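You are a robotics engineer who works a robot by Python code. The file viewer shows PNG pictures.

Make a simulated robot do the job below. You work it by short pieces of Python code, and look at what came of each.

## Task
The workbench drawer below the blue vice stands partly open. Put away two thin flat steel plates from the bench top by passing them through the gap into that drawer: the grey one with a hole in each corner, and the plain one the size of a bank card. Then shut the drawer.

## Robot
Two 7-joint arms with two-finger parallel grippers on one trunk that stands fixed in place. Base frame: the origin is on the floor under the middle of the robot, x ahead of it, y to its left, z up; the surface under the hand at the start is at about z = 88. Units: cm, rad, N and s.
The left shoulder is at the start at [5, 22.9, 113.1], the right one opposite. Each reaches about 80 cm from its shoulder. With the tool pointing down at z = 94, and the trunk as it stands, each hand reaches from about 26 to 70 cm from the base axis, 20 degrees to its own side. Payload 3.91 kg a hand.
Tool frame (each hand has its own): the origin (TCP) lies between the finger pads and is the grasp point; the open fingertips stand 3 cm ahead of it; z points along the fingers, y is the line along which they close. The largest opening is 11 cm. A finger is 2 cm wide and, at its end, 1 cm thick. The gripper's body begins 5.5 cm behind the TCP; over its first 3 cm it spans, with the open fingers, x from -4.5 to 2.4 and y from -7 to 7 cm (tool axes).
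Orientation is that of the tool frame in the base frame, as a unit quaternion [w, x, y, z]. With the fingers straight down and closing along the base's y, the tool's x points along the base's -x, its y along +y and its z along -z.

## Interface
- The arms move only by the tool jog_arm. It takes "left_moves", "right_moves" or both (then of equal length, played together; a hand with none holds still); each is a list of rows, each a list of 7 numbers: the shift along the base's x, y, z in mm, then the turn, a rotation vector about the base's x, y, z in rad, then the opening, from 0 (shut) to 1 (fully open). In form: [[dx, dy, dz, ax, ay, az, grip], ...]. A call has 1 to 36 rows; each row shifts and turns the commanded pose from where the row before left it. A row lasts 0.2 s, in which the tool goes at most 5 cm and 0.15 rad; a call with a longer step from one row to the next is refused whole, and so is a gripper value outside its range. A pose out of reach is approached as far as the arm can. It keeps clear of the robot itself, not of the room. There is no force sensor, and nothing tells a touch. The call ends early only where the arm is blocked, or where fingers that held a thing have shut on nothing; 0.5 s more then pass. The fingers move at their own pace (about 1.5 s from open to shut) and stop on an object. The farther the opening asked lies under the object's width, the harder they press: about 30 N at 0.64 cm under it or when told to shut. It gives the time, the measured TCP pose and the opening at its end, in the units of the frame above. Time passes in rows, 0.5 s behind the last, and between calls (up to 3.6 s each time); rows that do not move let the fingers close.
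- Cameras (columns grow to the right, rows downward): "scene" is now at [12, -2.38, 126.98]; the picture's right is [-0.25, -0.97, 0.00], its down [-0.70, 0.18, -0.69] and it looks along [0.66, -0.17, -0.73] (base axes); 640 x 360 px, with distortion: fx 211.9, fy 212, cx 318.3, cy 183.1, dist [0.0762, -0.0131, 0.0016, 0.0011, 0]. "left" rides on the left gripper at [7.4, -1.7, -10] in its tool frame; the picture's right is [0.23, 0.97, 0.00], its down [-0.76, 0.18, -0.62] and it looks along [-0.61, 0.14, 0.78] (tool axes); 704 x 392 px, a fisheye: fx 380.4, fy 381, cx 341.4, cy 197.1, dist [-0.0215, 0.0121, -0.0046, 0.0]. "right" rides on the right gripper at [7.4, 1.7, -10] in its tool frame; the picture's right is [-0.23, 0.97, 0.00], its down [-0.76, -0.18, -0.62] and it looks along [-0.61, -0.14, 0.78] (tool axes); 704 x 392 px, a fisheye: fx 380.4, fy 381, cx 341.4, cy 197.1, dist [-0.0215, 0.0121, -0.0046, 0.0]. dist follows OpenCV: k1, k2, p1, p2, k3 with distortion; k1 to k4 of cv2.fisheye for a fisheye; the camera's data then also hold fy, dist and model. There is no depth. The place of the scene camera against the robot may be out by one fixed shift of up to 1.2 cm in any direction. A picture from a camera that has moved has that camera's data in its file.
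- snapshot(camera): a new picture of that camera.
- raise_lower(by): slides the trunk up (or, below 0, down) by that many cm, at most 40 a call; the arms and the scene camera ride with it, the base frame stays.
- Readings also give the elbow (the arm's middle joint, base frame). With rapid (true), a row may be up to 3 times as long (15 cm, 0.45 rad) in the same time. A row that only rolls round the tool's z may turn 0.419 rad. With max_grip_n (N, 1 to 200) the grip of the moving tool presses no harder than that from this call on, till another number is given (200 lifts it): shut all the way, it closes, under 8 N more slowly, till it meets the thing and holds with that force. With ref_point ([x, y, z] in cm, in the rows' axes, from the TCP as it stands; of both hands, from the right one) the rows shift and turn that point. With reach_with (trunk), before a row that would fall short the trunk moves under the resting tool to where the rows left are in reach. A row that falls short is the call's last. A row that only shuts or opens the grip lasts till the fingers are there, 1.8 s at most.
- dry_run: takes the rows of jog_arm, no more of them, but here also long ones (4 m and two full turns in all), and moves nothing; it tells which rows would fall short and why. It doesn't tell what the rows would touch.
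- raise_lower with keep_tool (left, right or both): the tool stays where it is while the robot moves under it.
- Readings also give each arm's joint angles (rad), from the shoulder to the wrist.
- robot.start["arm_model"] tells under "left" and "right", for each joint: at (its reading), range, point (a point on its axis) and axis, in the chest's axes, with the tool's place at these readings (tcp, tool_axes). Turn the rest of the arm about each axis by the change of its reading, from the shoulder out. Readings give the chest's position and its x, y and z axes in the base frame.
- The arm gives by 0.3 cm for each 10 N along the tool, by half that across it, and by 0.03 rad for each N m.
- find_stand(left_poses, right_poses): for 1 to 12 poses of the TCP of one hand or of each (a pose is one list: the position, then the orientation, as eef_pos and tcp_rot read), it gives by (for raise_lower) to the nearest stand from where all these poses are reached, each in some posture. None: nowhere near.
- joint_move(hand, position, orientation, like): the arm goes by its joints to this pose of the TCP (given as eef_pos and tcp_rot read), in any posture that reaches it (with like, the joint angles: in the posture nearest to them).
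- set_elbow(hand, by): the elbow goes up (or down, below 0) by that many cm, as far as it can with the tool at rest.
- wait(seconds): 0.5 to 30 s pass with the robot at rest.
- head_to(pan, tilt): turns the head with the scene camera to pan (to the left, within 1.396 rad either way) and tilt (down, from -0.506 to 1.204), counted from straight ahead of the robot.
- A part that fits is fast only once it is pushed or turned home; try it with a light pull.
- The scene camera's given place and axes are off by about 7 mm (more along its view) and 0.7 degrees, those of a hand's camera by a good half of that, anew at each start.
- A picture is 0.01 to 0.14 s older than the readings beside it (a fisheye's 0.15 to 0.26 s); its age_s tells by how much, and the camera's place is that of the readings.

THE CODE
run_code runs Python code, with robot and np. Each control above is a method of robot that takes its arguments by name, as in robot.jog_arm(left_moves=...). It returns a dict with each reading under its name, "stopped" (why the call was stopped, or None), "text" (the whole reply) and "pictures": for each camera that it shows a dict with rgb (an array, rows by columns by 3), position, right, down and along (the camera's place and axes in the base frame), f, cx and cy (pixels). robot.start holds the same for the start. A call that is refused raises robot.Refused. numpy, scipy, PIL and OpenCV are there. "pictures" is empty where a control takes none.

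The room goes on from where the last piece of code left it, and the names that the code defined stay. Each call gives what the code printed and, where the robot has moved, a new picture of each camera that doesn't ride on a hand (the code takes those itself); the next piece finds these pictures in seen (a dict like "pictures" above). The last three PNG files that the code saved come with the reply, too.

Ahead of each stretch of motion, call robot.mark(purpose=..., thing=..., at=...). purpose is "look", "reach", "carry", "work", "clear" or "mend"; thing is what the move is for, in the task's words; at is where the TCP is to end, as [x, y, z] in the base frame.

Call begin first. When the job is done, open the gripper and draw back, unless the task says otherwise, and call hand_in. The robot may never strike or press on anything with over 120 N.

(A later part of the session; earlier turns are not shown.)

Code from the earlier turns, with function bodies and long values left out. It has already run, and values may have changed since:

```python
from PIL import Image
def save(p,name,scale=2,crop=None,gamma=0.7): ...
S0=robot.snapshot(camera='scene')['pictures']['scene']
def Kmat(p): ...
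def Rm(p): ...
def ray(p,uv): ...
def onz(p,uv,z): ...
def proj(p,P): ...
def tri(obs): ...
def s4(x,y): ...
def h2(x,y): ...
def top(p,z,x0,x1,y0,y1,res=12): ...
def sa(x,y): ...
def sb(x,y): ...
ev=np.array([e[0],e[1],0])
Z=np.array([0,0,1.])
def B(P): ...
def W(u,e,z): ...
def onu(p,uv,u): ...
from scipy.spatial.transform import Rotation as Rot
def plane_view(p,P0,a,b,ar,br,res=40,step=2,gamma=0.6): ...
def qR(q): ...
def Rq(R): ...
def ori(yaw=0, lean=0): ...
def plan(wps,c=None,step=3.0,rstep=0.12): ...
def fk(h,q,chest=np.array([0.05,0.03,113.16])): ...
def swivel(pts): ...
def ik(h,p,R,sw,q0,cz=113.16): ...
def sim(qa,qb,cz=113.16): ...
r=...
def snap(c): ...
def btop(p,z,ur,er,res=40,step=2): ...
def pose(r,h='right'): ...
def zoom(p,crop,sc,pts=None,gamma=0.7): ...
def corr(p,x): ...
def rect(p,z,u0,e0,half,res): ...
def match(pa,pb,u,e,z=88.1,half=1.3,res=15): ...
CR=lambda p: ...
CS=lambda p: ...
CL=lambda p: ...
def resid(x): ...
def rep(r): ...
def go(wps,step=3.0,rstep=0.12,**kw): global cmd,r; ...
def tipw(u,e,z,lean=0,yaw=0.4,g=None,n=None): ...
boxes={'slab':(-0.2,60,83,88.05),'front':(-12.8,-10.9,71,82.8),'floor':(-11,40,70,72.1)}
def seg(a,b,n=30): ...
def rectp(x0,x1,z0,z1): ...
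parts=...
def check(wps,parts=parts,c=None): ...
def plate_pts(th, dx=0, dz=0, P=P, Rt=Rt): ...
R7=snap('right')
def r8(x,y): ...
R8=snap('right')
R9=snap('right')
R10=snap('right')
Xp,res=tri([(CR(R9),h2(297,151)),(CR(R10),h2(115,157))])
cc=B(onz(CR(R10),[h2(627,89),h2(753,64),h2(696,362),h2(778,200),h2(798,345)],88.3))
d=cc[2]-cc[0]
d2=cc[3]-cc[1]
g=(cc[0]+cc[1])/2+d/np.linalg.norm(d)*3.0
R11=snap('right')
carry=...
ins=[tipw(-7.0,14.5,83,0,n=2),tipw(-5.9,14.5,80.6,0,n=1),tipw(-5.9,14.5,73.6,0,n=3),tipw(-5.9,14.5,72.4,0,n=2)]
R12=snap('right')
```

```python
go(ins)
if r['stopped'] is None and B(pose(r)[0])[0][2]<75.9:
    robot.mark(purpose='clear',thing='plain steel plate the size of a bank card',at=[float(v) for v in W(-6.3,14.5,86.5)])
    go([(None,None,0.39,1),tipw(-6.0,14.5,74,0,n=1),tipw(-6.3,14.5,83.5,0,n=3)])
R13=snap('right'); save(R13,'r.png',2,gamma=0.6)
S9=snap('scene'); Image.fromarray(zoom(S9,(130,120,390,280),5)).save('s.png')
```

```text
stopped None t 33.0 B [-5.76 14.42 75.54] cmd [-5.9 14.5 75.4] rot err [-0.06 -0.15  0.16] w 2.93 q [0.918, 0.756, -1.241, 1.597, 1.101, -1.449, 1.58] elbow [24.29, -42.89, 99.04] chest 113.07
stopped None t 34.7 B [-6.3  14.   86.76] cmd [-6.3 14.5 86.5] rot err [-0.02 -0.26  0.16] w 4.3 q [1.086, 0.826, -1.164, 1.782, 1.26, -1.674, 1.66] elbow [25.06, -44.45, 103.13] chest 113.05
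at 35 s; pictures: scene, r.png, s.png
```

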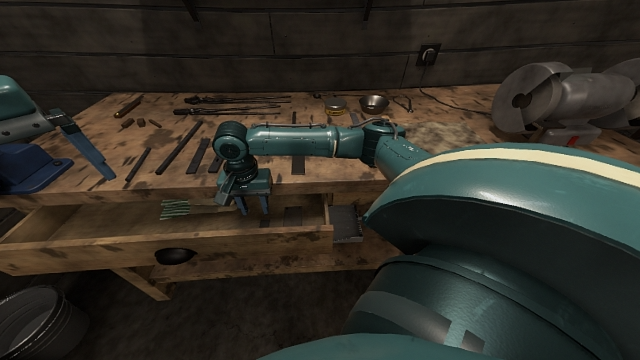

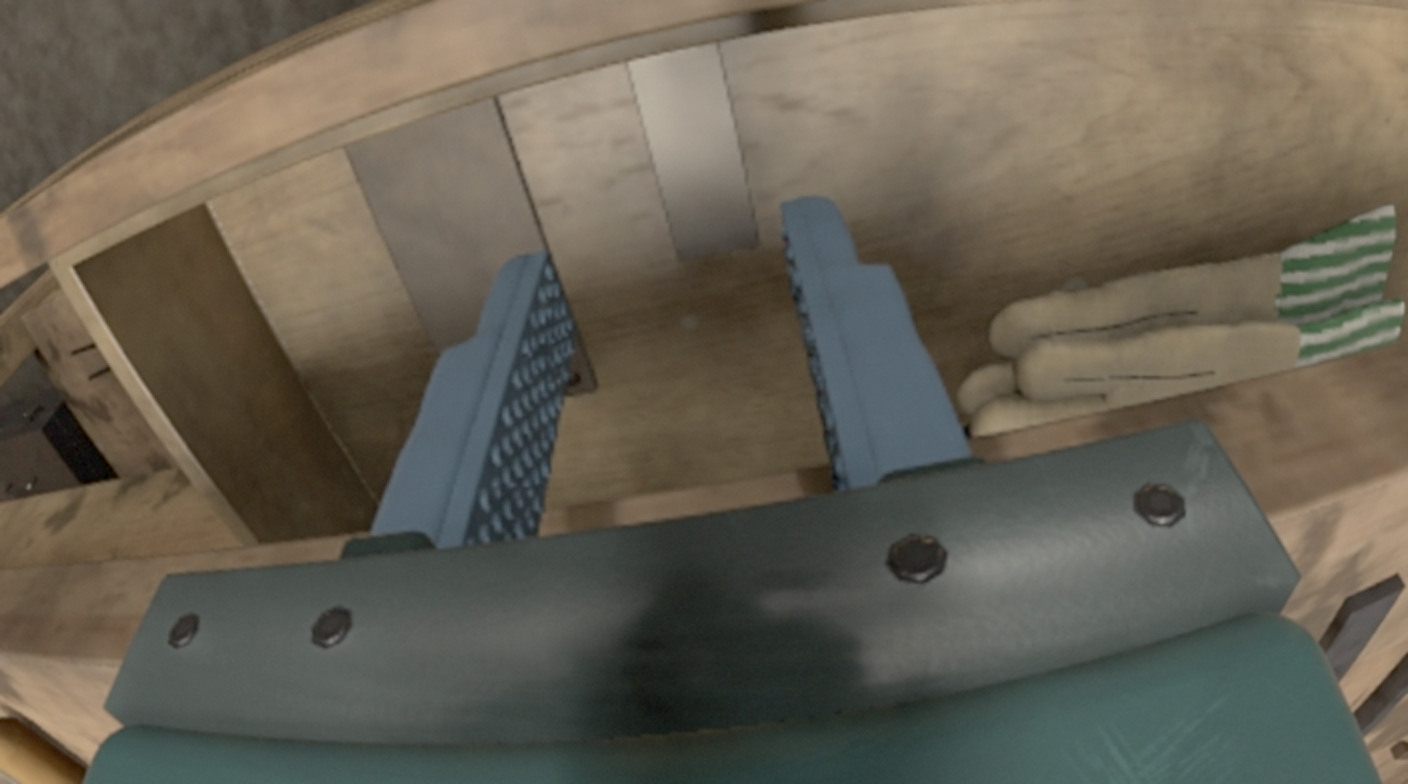

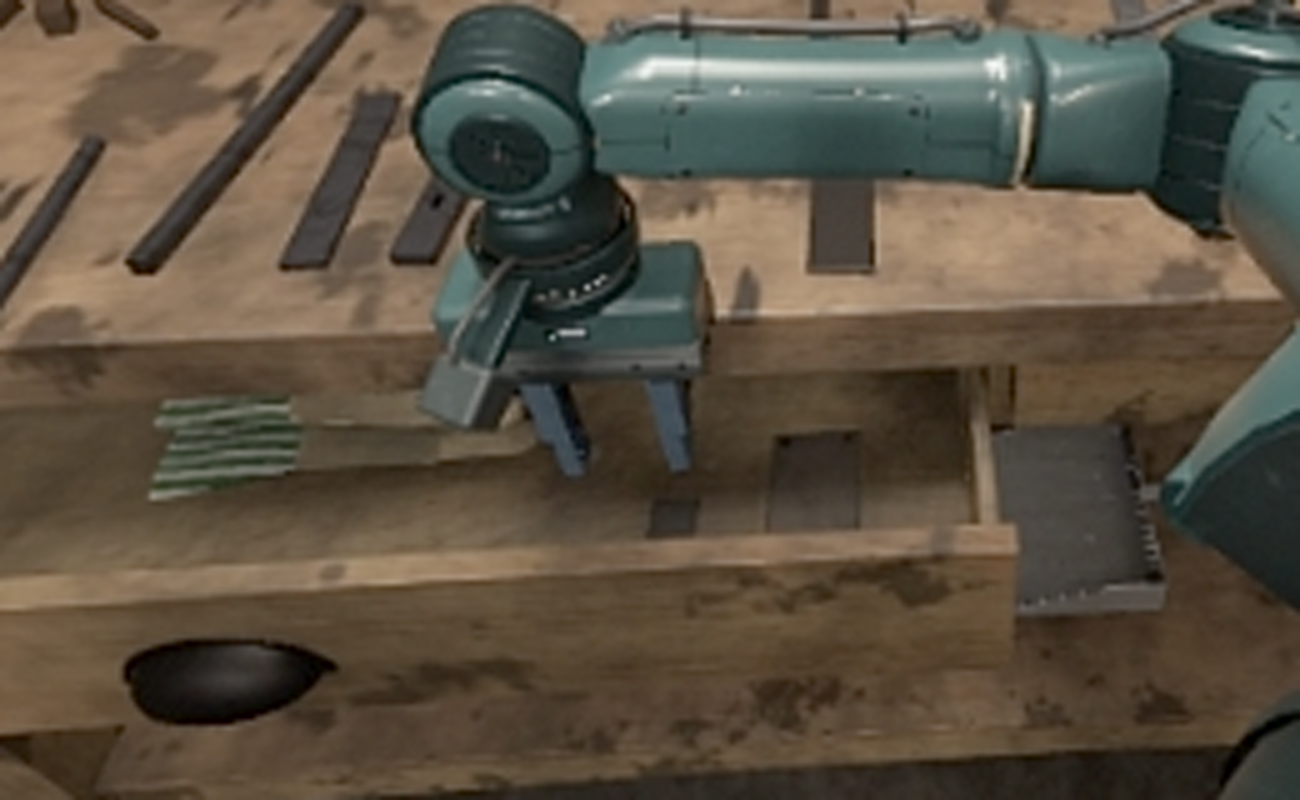

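```python
def s5(x,y): return np.array([(x+.5)/5-.5+130,(y+.5)/5-.5+120])
for z in (70,70.7,71.4):
    print(z,B(onz(CR(R9),[h2(140,452),h2(320,420)],z))[:,:2].tolist(),B(onz(CR(R7),[h2(190,500),h2(335,487)],z))[:,0],B(onz(CR(R8),[h2(100,605)],z))[:,0],B(onz(CS(S9),[s5(1020,427),s5(1200,421)],z))[:,0],'own',B(onz(CS(S9),[s5(1012,664),s5(100,730),s5(350,712)],z))[:,0])
print('front outer',B(onz(CS(S9),[s5(1015,553),s5(600,578),s5(300,594),s5(20,609)],82.6)))
print('handle',B(onu(CS(S9),[s5(338,668),s5(124,675),s5(220,640)],-13.1)))
Image.fromarray(zoom(R13,(0,200,200,340),6)).save('r.png')
EP=25.5
over=[tipw(-7.2,15.3,85.4,-2,g=0.0,n=1),tipw(-10,17.5,86,-8,n=1),tipw(-13,20,85.6,-15,n=1),tipw(-15.3,22.5,84,-22,n=1),tipw(-16,24.5,81,-29,n=1),tipw(-15.3,EP,78.3,-35,n=1),tipw(-14,EP,77.5,-40,n=1)]
push=[tipw(0,EP,77.5,-40,n=10),tipw(1.5,EP,77.5,-40,n=3)]
p2={k:v for k,v in parts.items() if k!='plate'}
boxes['front']=(-13.1,-11.1,71,82.7)
check(over+push,p2)
print(robot.dry_run(right_moves=plan(over+push)[0])['text'])
```

```text
70 [[6.493933294760529, -32.77052269108246], [6.758624655808189, -17.227977839829787]] [6.21 6.92] [5.99] [6.13 6.15] own [-12.1  -12.91 -12.87]
70.7 [[6.013260207878233, -31.810255537817536], [6.271586073892623, -16.641489383622954]] [5.71 6.41] [5.13] [5.54 5.56] own [-12.47 -13.27 -13.23]
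71.4 [[5.532587120995943, -30.849988384552624], [5.7845474919770705, -16.055000927416128]] [5.21 5.89] [4.26] [4.96 4.97] own [-12.84 -13.64 -13.59]
front outer [[-12.78  -6.1   82.6 ]
 [-13.19  14.78  82.6 ]
 [-13.17  29.06  82.6 ]
 [-13.09  41.64  82.6 ]]
handle [[-13.1   30.06  75.3 ]
 [-13.1   40.34  75.99]
 [-13.1   34.45  78.77]]
[-7.3 15.3 88.4] 1 {}
[-10.42  17.5   88.97] 1 {}
[-13.78  20.    88.5 ] 1 {}
[-16.42  22.5   86.78] 1 {'finger-front': 2.09}
[-17.45  24.5   83.62] 1 {'finger-front': 1.65}
[-17.02  25.5   80.76] 1 {'finger-front': 1.38}
[-15.93  25.5   79.8 ] 1 {'finger-front': 0.13}
[-1.93 25.5  79.8 ] 10 {'finger-front': 0.0, 'finger-inner': 0.0, 'bar-front': 0.0, 'body-front': 0.0, 'bar-inner': 2.1, 'cam-front': 0.0, 'body-slab': 1.72}
[-0.43 25.5  79.8 ] 3 {'body-slab': 0.22, 'cam-front': 0.0, 'finger-slab': 1.16, 'bar-slab': 1.18}
every row is in reach
at 35 s; pictures: scene, r.png
```

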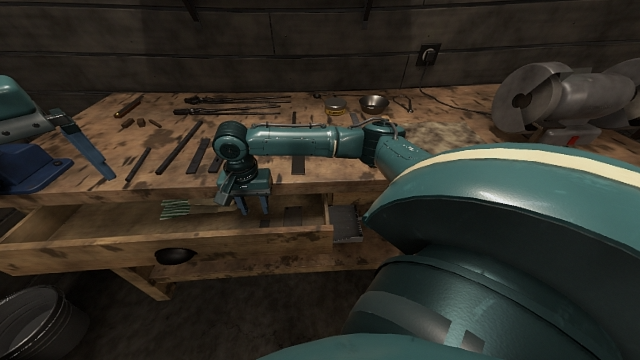

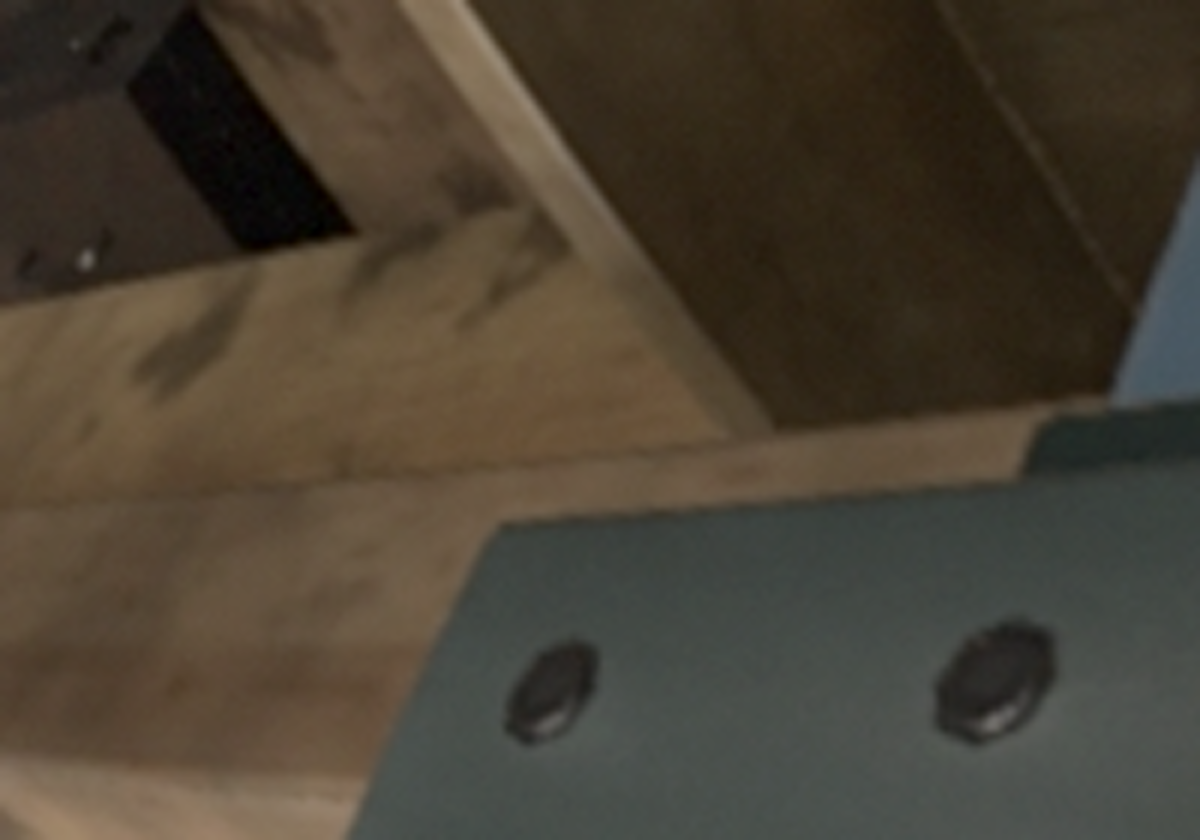

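```python
EP=26.5; YW=20
over=[tipw(-7.0,15.2,85.4,-4,1,g=0.0,n=1),tipw(-9,16.5,86.1,-11,3,n=1),tipw(-11.3,18,86.1,-18.5,5,n=1),tipw(-13.6,19.6,85.6,-26,7,n=1),tipw(-15.3,21.2,84.2,-33.5,9,n=1),tipw(-16.1,22.7,82.2,-41,11,n=1),
      tipw(-16.3,24,80,-48.5,13,n=1),tipw(-16.2,25.1,78,-56,15,n=1),tipw(-15.8,25.9,76.3,-63.5,17,n=1),tipw(-15.2,26.4,75.1,-71,19,n=1),tipw(-14.4,EP,74.6,-77,YW,n=1)]
push=[tipw(-13,EP,74.6,-77,YW,n=2),tipw(2.5,EP,74.6,-77,YW,n=12),tipw(4.4,EP,74.6,-77,YW,n=3)]
def box3(x0,x1,y0,y1,z0,z1):
    return np.vstack([rectp(x0,x1,z0,z1)+[0,y,0] for y in np.linspace(y0,y1,5)])
p3={'finger':box3(-1,1,-1.5,1.5,-5,3),'bar':box3(-2.4,2.4,-5.8,5.8,-6.5,-4.5),'body':box3(-4.5,2.4,-5.8,5.8,-10,-5.5),'wrist':box3(-3.5,3.5,-3.5,3.5,-22,-10),'cam':box3(6.3,10,0,3.5,-12.5,-9.2)}
check(over+push+[tipw(6.2,EP,74.6,-77,YW,n=3)],p3)
print(robot.dry_run(right_moves=plan(over+push+[tipw(6.2,EP,74.6,-77,YW,n=3),tipw(-10,EP-3,76,-77,YW,n=3)])[0])['text'])
q=np.array(r['right_joint angles'])
for w in (over[-1],push[-1]):
    for sw in (80,105,130):
        qq,cst,pts=ik('right',w[0],w[1],np.radians(sw),q); print(sw,qq,round(cst,3),'elbow',B(pts[3])[0],'wrist',B(pts[5])[0])
```

```text
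[-7.21 15.2  88.39] 1 {}
[-9.57 16.5  89.04] 1 {}
[-12.25  18.    88.94] 1 {}
[-14.92  19.6   88.3 ] 1 {}
[-16.96  21.2   86.7 ] 1 {}
[-18.07  22.7   84.46] 1 {'finger-front': 1.98}
[-18.55  24.    81.99] 1 {'finger-front': 2.07}
[-18.69  25.1   79.68] 1 {}
[-18.48  25.9   77.64] 1 {'finger-front': 2.08}
[-18.04  26.4   76.08] 1 {'finger-front': 1.63}
[-17.32  26.5   75.27] 1 {'finger-front': 0.97}
[-15.92  26.5   75.27] 2 {'finger-front': 0.0, 'finger-inner': 1.67}
[-0.42 26.5  75.27] 12 {'finger-front': 0.0, 'finger-inner': 0.0, 'finger-floor': 1.08, 'bar-front': 0.0, 'body-front': 0.0, 'bar-inner': 0.0, 'body-inner': 0.0, 'bar-floor': 0.06, 'body-floor': 0.28, 'wrist-front': 0.0, 'cam-front': 0.0, 'wrist-inner': 0.0, 'cam-floor': 0.0, 'cam-inner': 0.0, 'wrist-floor': 1.07}
[ 1.48 26.5  75.27] 3 {'finger-floor': 1.08, 'bar-floor': 0.06, 'bar-inner': 1.89, 'body-front': 0.0, 'body-floor': 0.28, 'body-inner': 0.0, 'wrist-front': 0.0, 'wrist-floor': 1.05, 'wrist-inner': 0.0, 'cam-front': 0.0, 'cam-floor': 0.0, 'cam-inner': 0.0}
[ 3.28 26.5  75.27] 3 {'finger-floor': 1.08, 'bar-floor': 0.06, 'body-front': 1.88, 'body-floor': 0.28, 'body-inner': 0.38, 'wrist-front': 0.0, 'wrist-floor': 1.05, 'wrist-inner': 0.0, 'cam-front': 0.0, 'cam-floor': 0.0, 'cam-inner': 0.0, 'body-slab': 0.58}
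every row is in reach
80 [ 1.09 -0.15 -2.18  1.14  0.4  -1.99  2.11] 0.0 elbow [-20.79   8.12  98.  ] wrist [-35.83  26.49  79.56]
105 [ 0.87 -0.06 -1.82  1.12 -0.09 -2.01  1.85] 0.118 elbow [-21.16   4.1   92.9 ] wrist [-35.61  26.7   79.32]
130 [ 0.65 -0.03 -1.47  1.14 -0.55 -1.95  1.6 ] 0.0 elbow [-23.85   0.44  88.59] wrist [-35.83  26.49  79.56]
80 [ 1.07  0.13 -1.96  0.93  0.11 -1.58  1.88] 0.0 elbow [-14.54   2.64  97.69] wrist [-17.03  26.49  79.56]
105 [ 0.88  0.16 -1.54  0.93 -0.28 -1.56  1.69] 0.0 elbow [-15.95  -0.09  93.57] wrist [-17.03  26.49  79.56]
130 [ 0.69  0.12 -1.12  0.93 -0.66 -1.47  1.51] 0.0 elbow [-19.2   -1.65  89.91] wrist [-17.03  26.49  79.55]
at 35 s; pictures: scene
```

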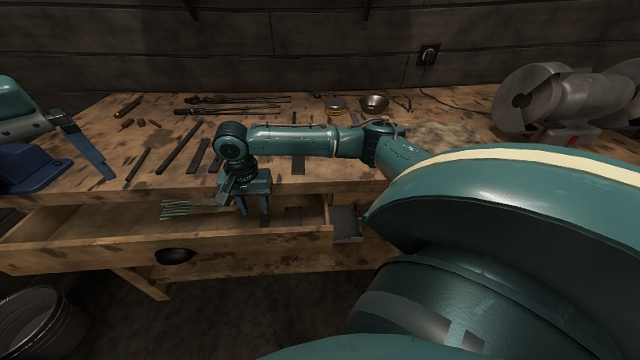

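```python
def tp2(u,e,z,lean,yaw,g=None,n=1):
    R=Rot.from_rotvec(Z*np.radians(yaw))*ori(0,lean); return (W(u,e,z)-R.apply([0,0,3.0]),R,g,n)
EP=27; YW=15
over=[tp2(-7.0,15.2,85.4,-4,1,g=0.0),tp2(-9,16.5,86.1,-11,2.4),tp2(-11.3,18,86.1,-18.5,3.8),tp2(-13.6,19.7,85.6,-26,5.2),tp2(-15.3,21.4,84.2,-33.5,6.6),tp2(-16.1,23,82.2,-41,8),
      tp2(-16.3,24.4,80,-48.5,9.4),tp2(-16.2,25.5,78,-56,10.8),tp2(-15.8,26.3,76.3,-63.5,12.2),tp2(-15.2,26.8,75.1,-71,13.6),tp2(-14.4,EP,74.6,-77,YW)]
push=[tp2(-13,EP,74.6,-77,YW,n=2),tp2(2.5,EP,74.6,-77,YW,n=12),tp2(4.2,EP,74.6,-77,YW,n=3)]
check(over,p3)
bx=boxes; boxes={'slab':bx['slab']}
check(push+[tp2(6.2,EP,74.6,-77,YW,n=3)],p3,plan(over)[1])
print(robot.dry_run(right_moves=plan(over+push+[tp2(6.2,EP,74.6,-77,YW,n=3),tp2(-10,EP-3,76,-77,YW,n=3)])[0])['text'])
for w in (over[-1],push[-1]):
    for sw in (80,105,130):
        qq,cst,pts=ik('right',w[0],w[1],np.radians(sw),q); print(sw,qq,round(cst,3),'elbow',B(pts[3])[0],'wrist',B(pts[5])[0])
```

```text
[-7.21 15.2  88.39] 1 {}
[-9.57 16.48 89.04] 1 {}
[-12.25  17.94  88.94] 1 {}
[-14.91  19.58  88.3 ] 1 {}
[-16.94  21.21  86.7 ] 1 {}
[-18.05  22.73  84.46] 1 {'finger-front': 1.92}
[-18.52  24.03  81.99] 1 {'finger-front': 2.05}
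[-18.64  25.03  79.68] 1 {}
[-18.42  25.73  77.64] 1 {'finger-front': 1.95}
[-17.96  26.13  76.08] 1 {'finger-front': 1.43}
[-17.22  26.24  75.27] 1 {'finger-front': 0.69}
[-15.82  26.24  75.27] 2 {}
[-0.32 26.24 75.27] 12 {}
[ 1.38 26.24 75.27] 3 {}
[ 3.38 26.24 75.27] 3 {'body-slab': 1.82}
every row is in reach
80 [ 1.11 -0.02 -2.21  1.38  0.17 -1.92  2.41] 0.0 elbow [-17.42   5.86  98.22] wrist [-35.1   21.44  79.55]
105 [ 0.86  0.1  -1.85  1.38 -0.26 -1.91  2.11] 0.0 elbow [-17.71   0.64  92.54] wrist [-35.1   21.44  79.55]
130 [ 0.59  0.13 -1.48  1.38 -0.67 -1.78  1.85] 0.0 elbow [-21.25  -4.03  87.5 ] wrist [-35.1   21.44  79.55]
80 [ 1.07  0.3  -1.95  1.18 -0.11 -1.47  2.21] 0.0 elbow [-11.23  -1.67  98.04] wrist [-16.5   21.44  79.55]
105 [ 0.82  0.34 -1.51  1.18 -0.44 -1.4   1.97] 0.0 elbow [-13.38  -5.3   92.93] wrist [-16.5   21.44  79.55]
130 [ 0.58  0.27 -1.07  1.18 -0.75 -1.26  1.76] 0.0 elbow [-17.79  -7.27  88.39] wrist [-16.5   21.44  79.55]
at 35 s; pictures: scene
```

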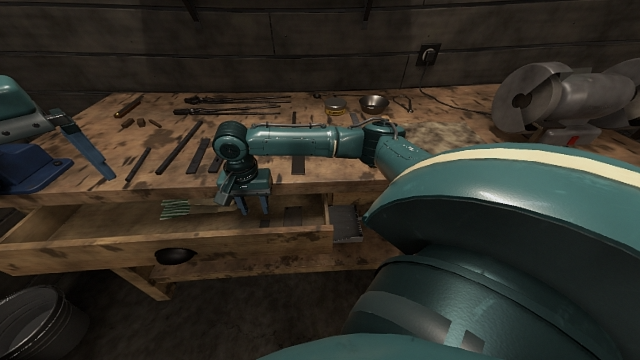

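```python
robot.mark(purpose='reach',thing='workbench drawer below the blue vice',at=[float(v) for v in over[-1][0]])
go(over)
R14=snap('right'); save(R14,'r.png',2,gamma=0.6)
S10=snap('scene'); Image.fromarray(zoom(S10,(60,120,420,360),4)).save('s.png')
```

```text
stopped None t 37.4 B [-17.23  26.05  75.43] cmd [-17.22  26.24  75.27] rot err [-0.03 -0.15 -0.03] w 0.0 q [1.072, 0.007, -2.15, 1.382, 0.101, -1.934, 2.353] elbow [31.43, -21.51, 97.37] chest 113.07
at 37 s; pictures: scene, r.png, s.png
```

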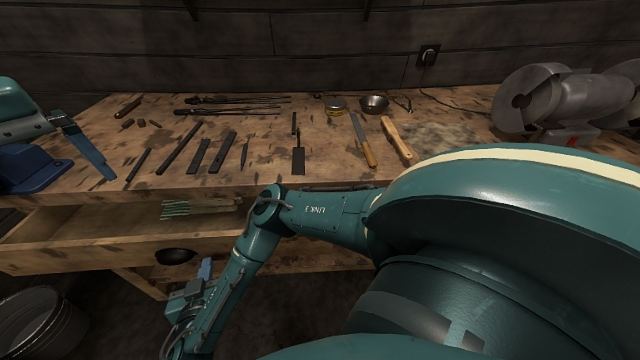

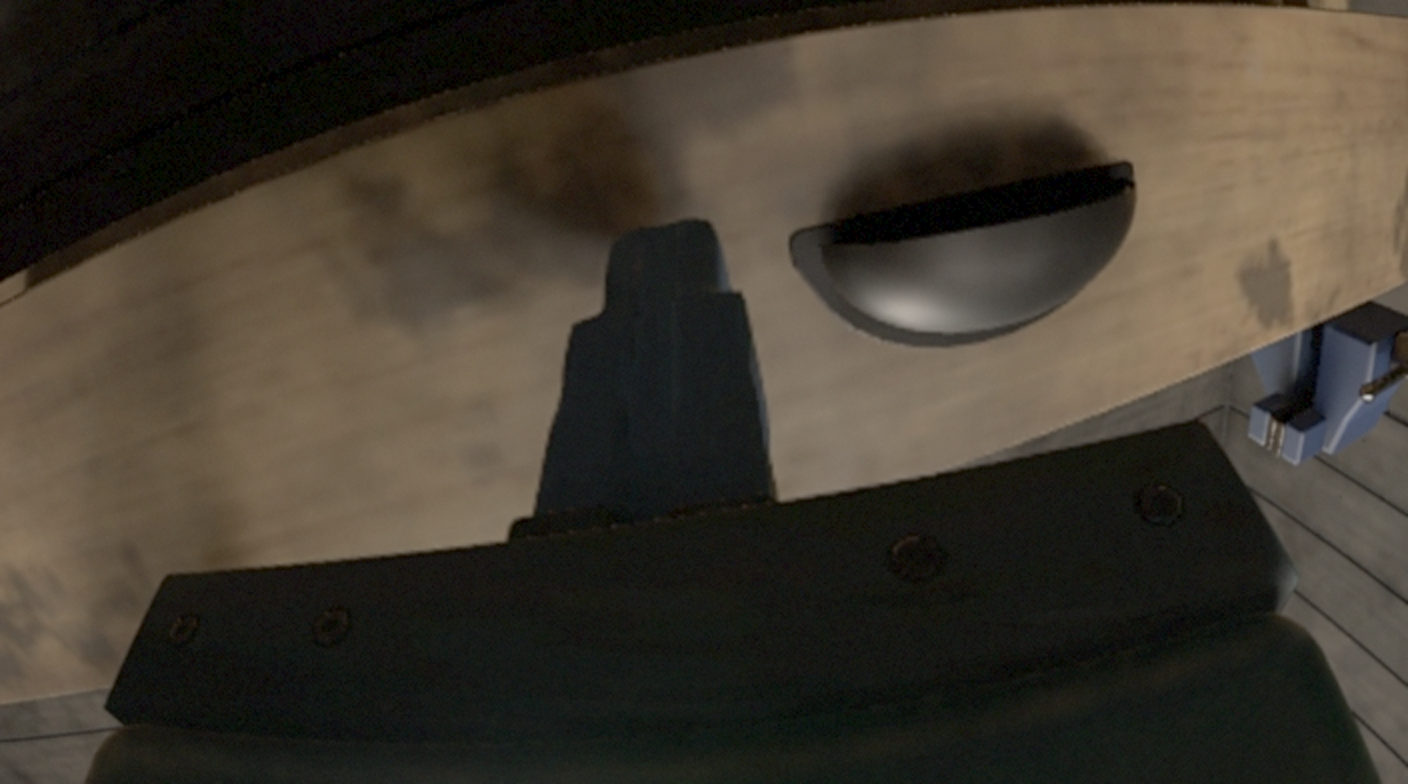

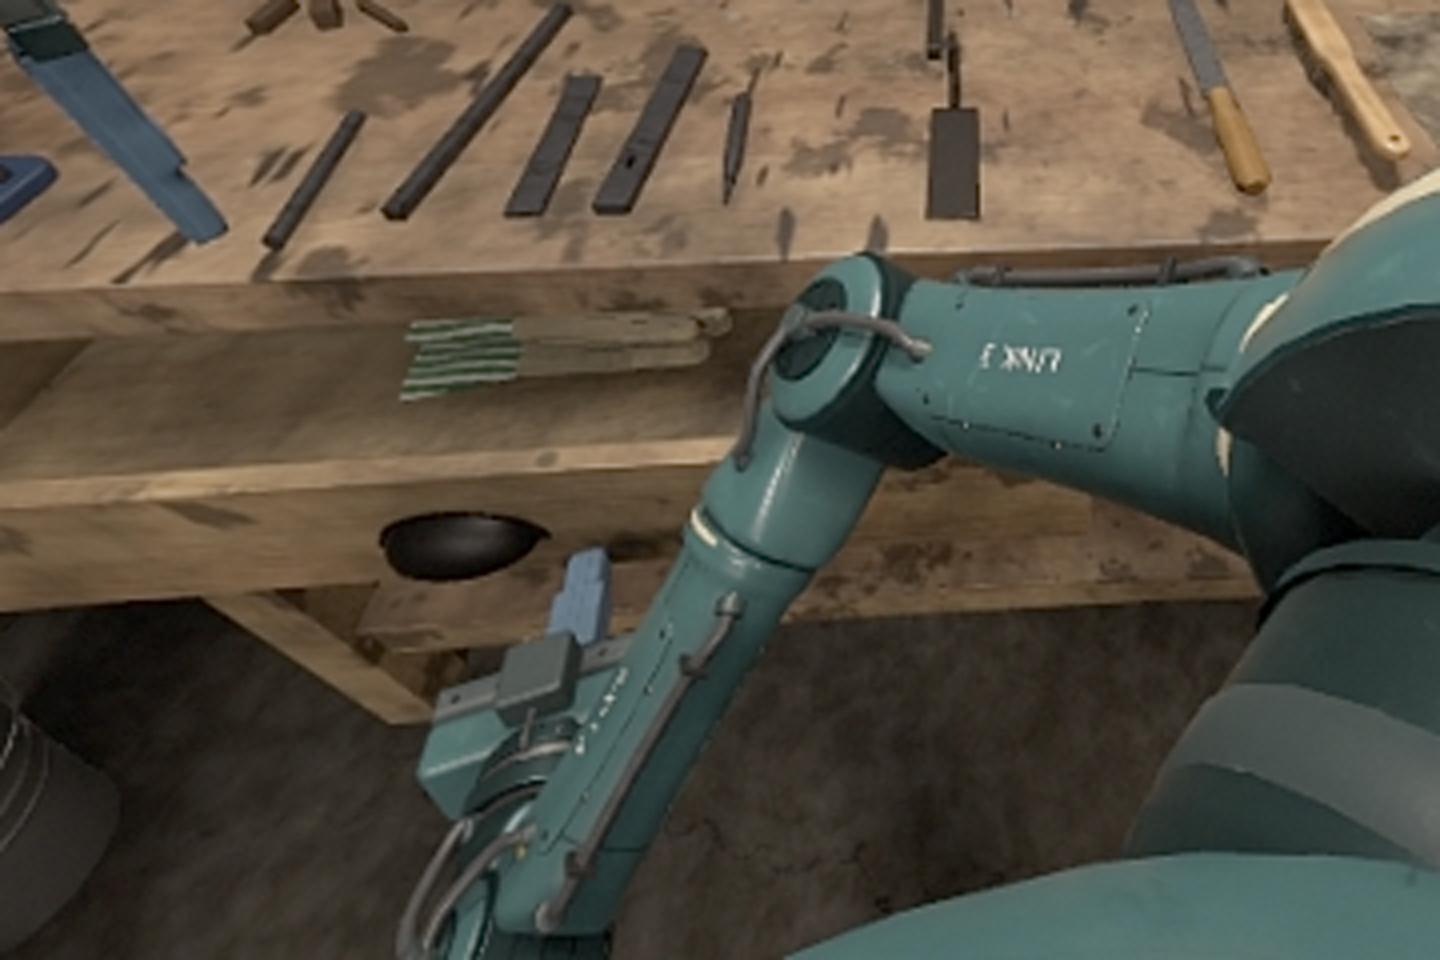

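```python
robot.mark(purpose='work',thing='workbench drawer below the blue vice',at=[float(v) for v in tp2(5.2,EP,74.6,-77,YW)[0]])
push=[tp2(-13,EP,74.6,-77,YW,n=2),tp2(2.5,EP,74.6,-77,YW,n=12),tp2(3.9,EP,74.6,-77,YW,n=3)]
go(push)
R15=snap('right'); save(R15,'r.png',2,gamma=0.5)
S11=snap('scene'); Image.fromarray(zoom(S11,(0,120,420,360),3.5)).save('s.png')
```

```text
stopped None t 41.1 B [ 0.36 26.28 75.43] cmd [ 1.08 26.24 75.27] rot err [-0.2   0.03  0.24] w 0.0 q [1.161, 0.255, -2.122, 1.204, 0.028, -1.496, 2.302] elbow [32.57, -29.13, 100.16] chest 113.11
at 41 s; pictures: scene, r.png, s.png
```

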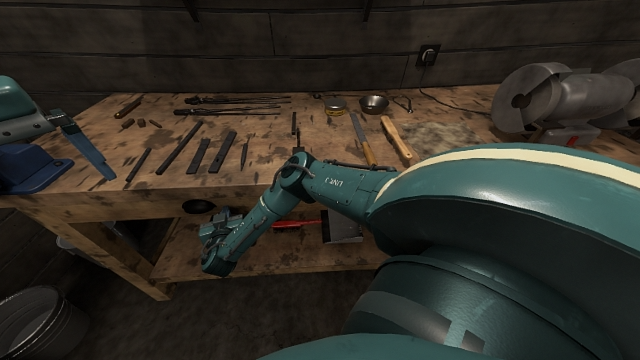

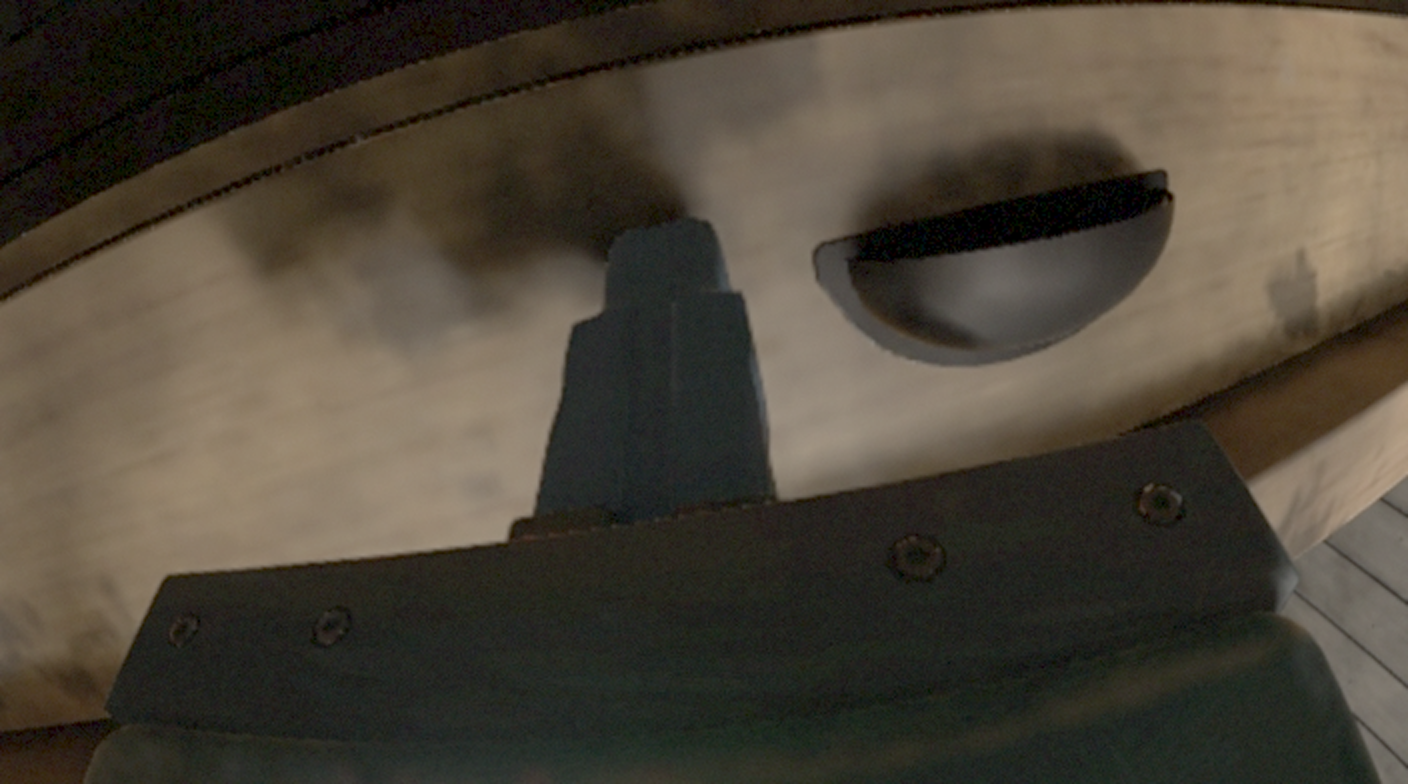

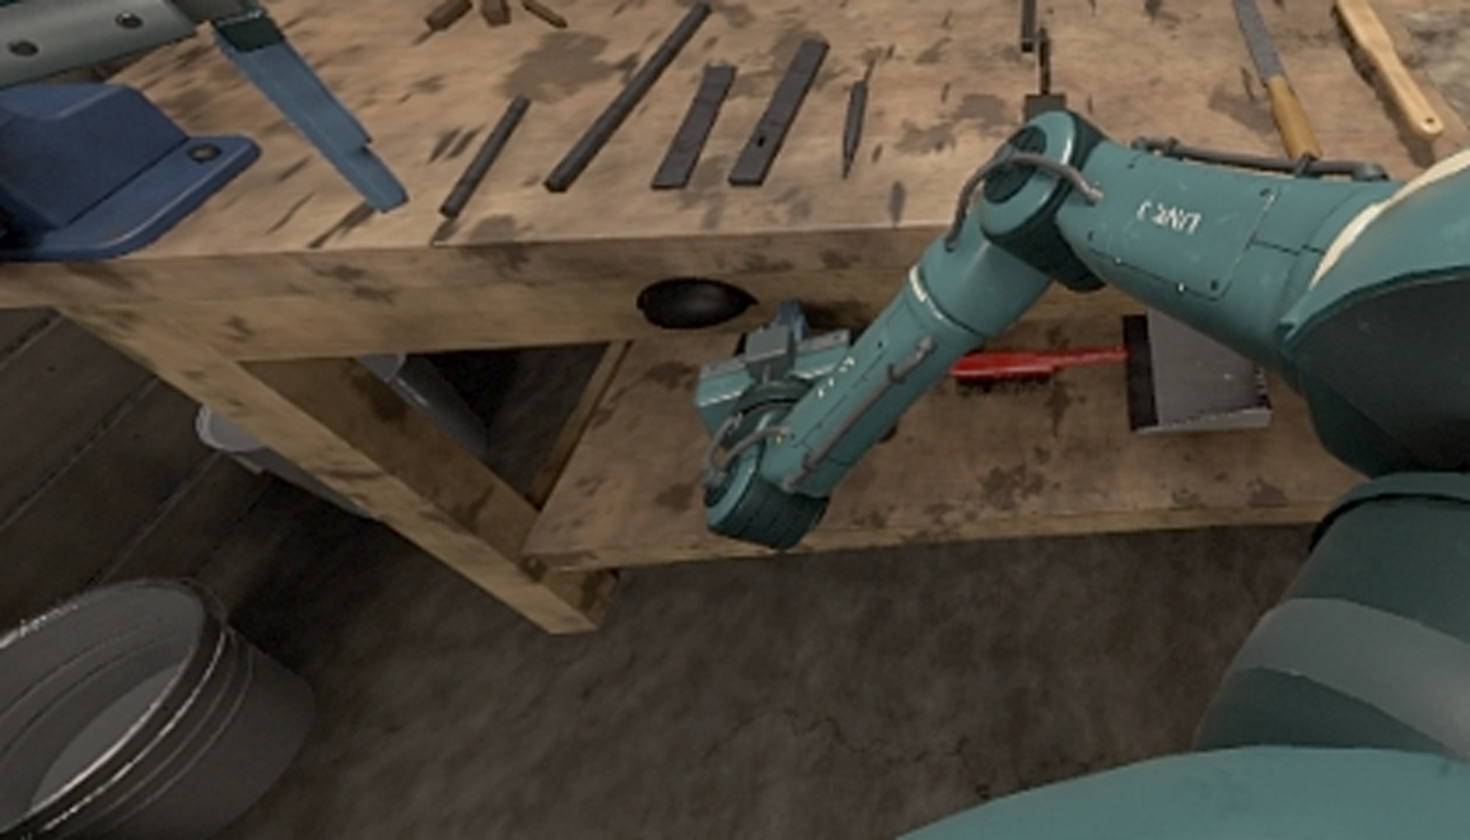

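```python
R15=snap('right'); S11=snap('scene'); L1=snap('left')
print(B(CR(R15)['position']),B(CR(R14)['position']))
def bfront(p,u,er,zr,res=20,step=2,gamma=0.55): return plane_view(p,W(u,0,0),-ev,-Z,(-er[1],-er[0]),(-zr[1],-zr[0]),res,step,gamma)
Image.fromarray(np.vstack([bfront(CS(S11),3.6,(-25,90),(62,86),13,5),bfront(CS(S9),3.6,(-25,90),(62,86),13,5),bfront(CR(R15),3.6,(-25,90),(62,86),13,5,0.45),bfront(CR(R14),3.6,(-25,90),(62,86),13,5,0.45)])).save('t.png')
save(L1,'l.png',2,gamma=0.6)
Image.fromarray(zoom(S9,(300,180,370,230),16,gamma=0.5)).save('s.png')
```

```text
[[-11.15  24.96  70.7 ]] [[-28.65  24.79  70.67]]
at 41 s; pictures: t.png, l.png, s.png
```

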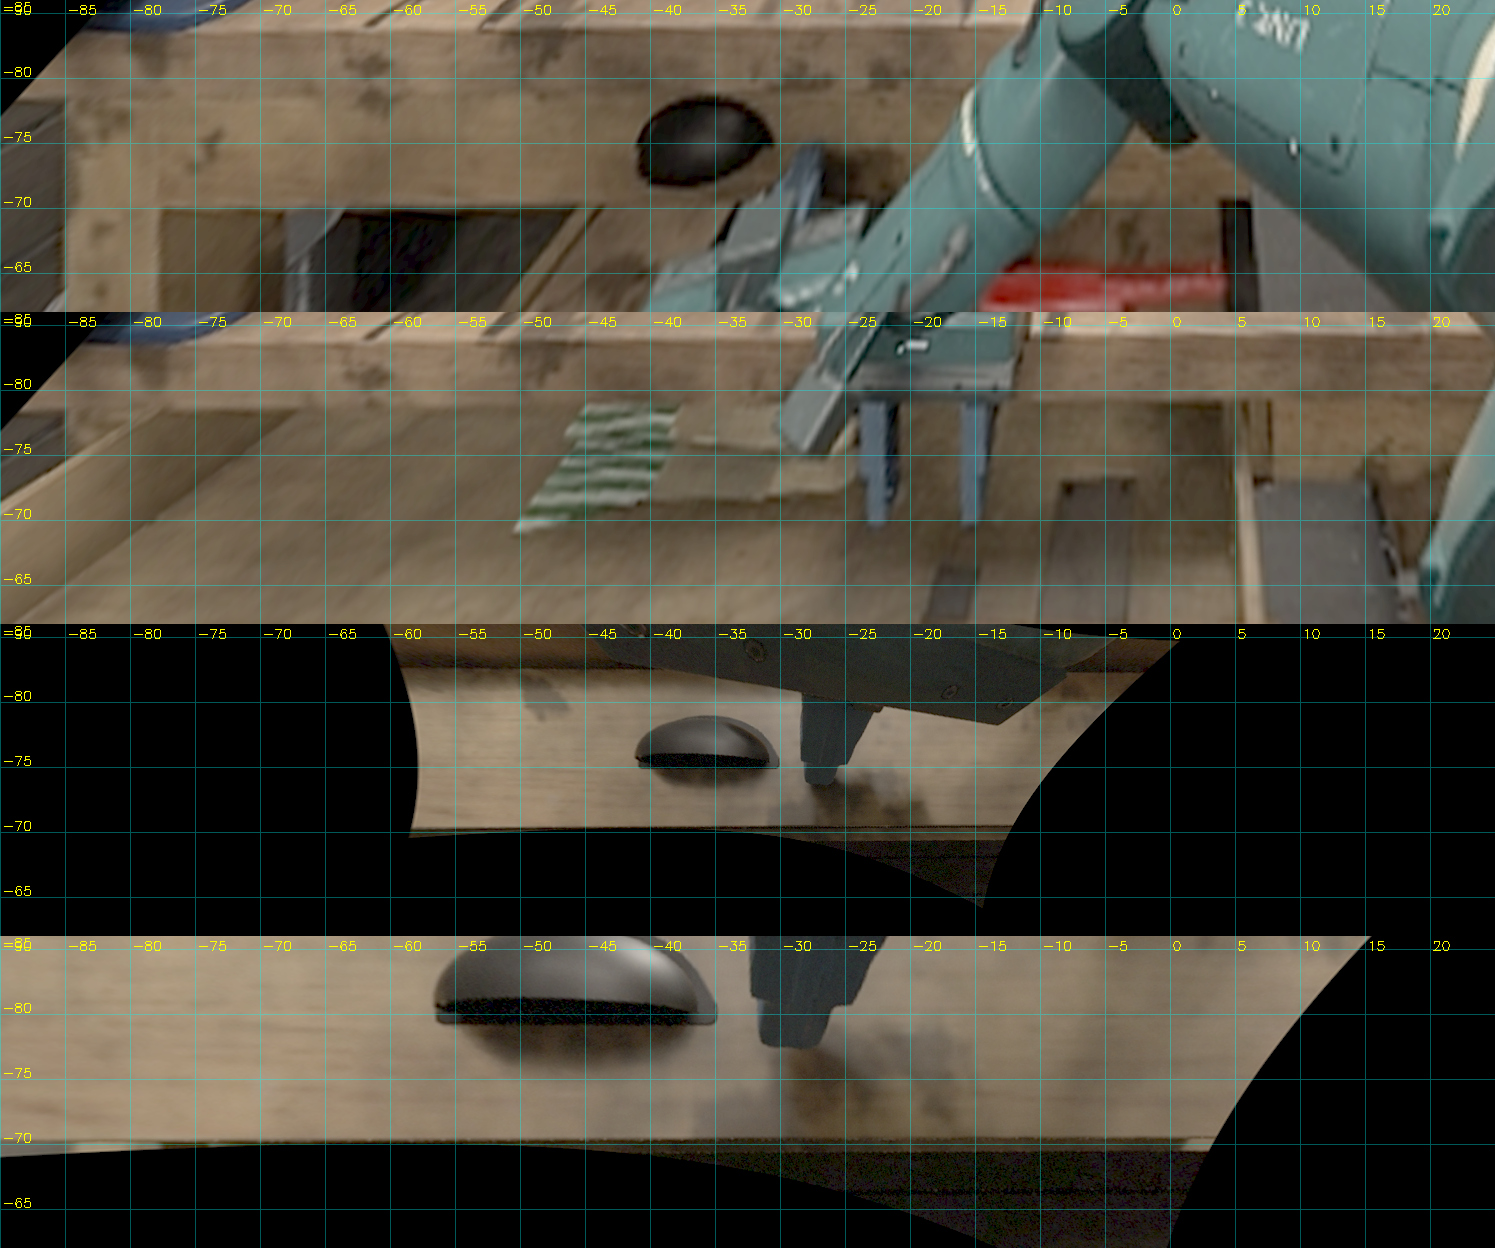

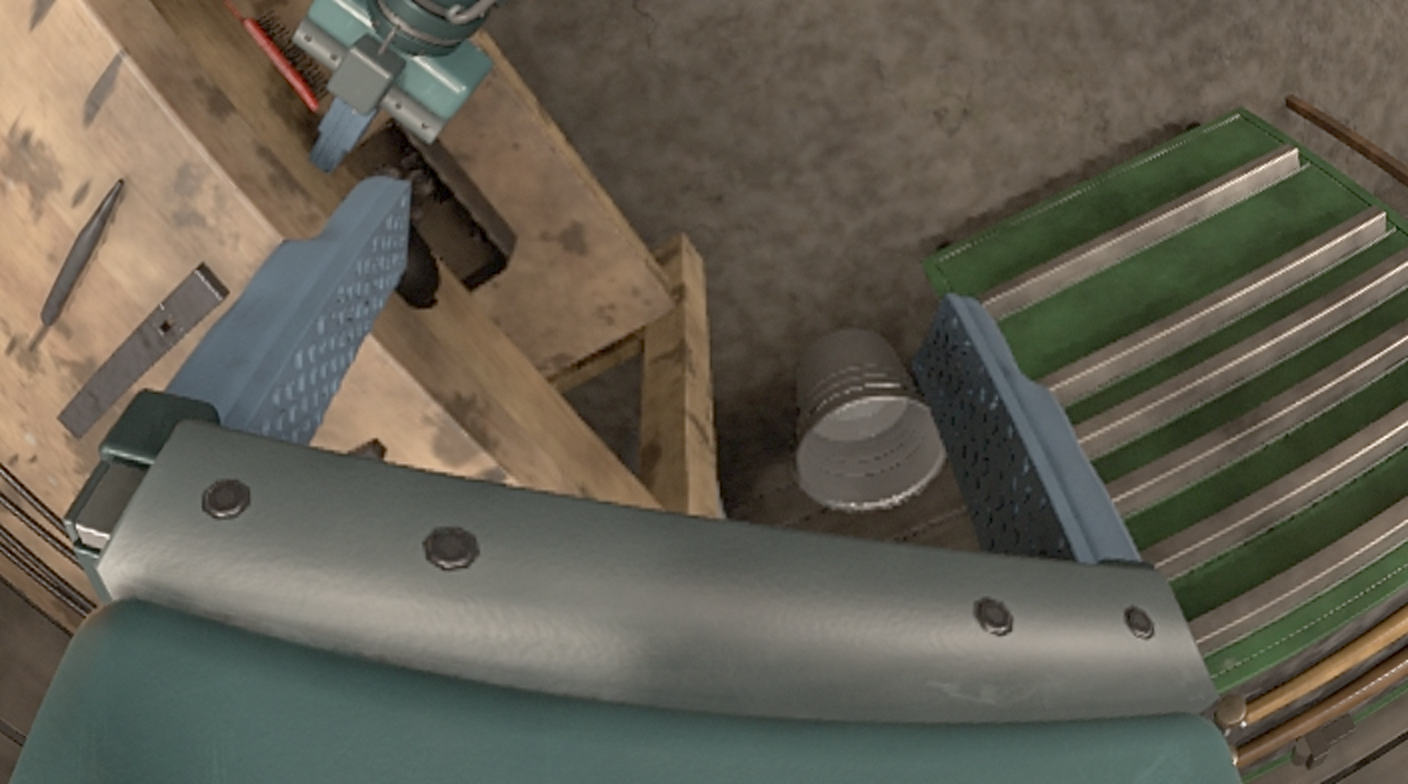

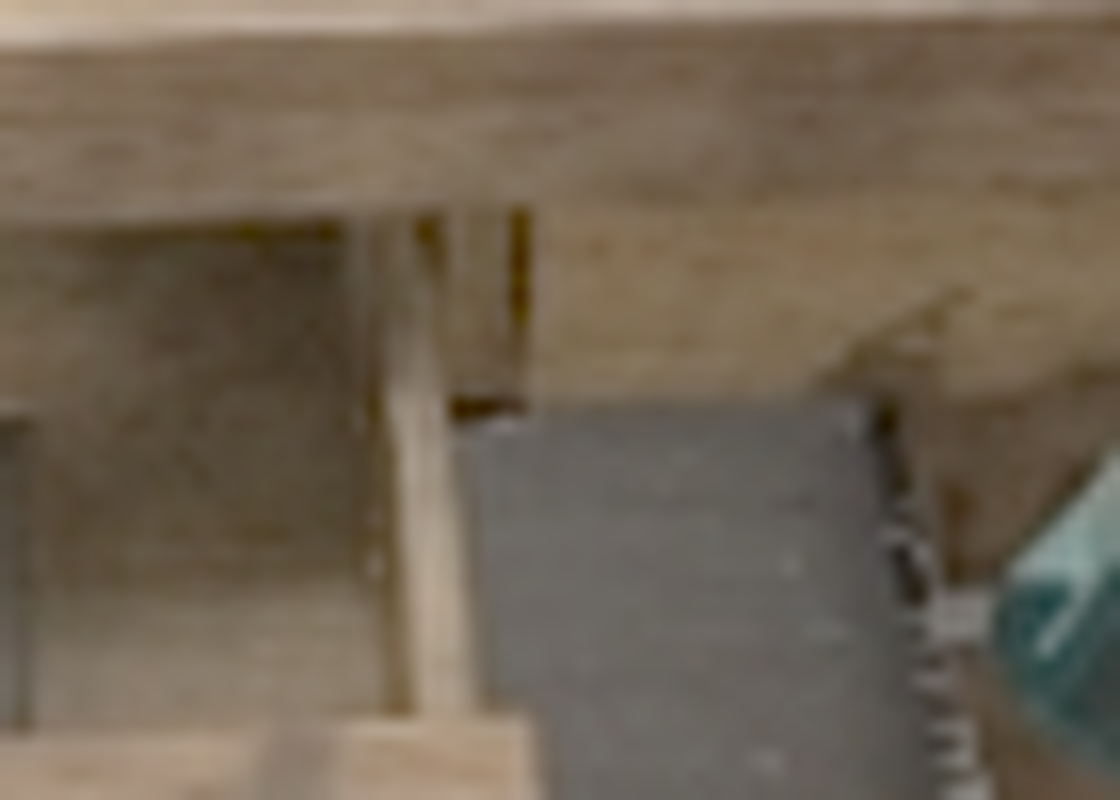

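```python
ims=[]
for p in (CS(S0),CS(S9),CR(R7),CR(R9),CR(R13),CR(R8)):
    ims.append(np.hstack([bfront(p,u,(-62,-2),(66,82),13,5,0.55) for u in (3.8,5.8)]))
Image.fromarray(np.vstack(ims)).save('t.png')
Image.fromarray(zoom(S11,(0,185,120,250),12,gamma=0.55)).save('s.png')
Image.fromarray(zoom(R7,(0,225,190,320),8,gamma=0.55)).save('r.png')
```

```text
at 41 s; pictures: t.png, s.png, r.png
```

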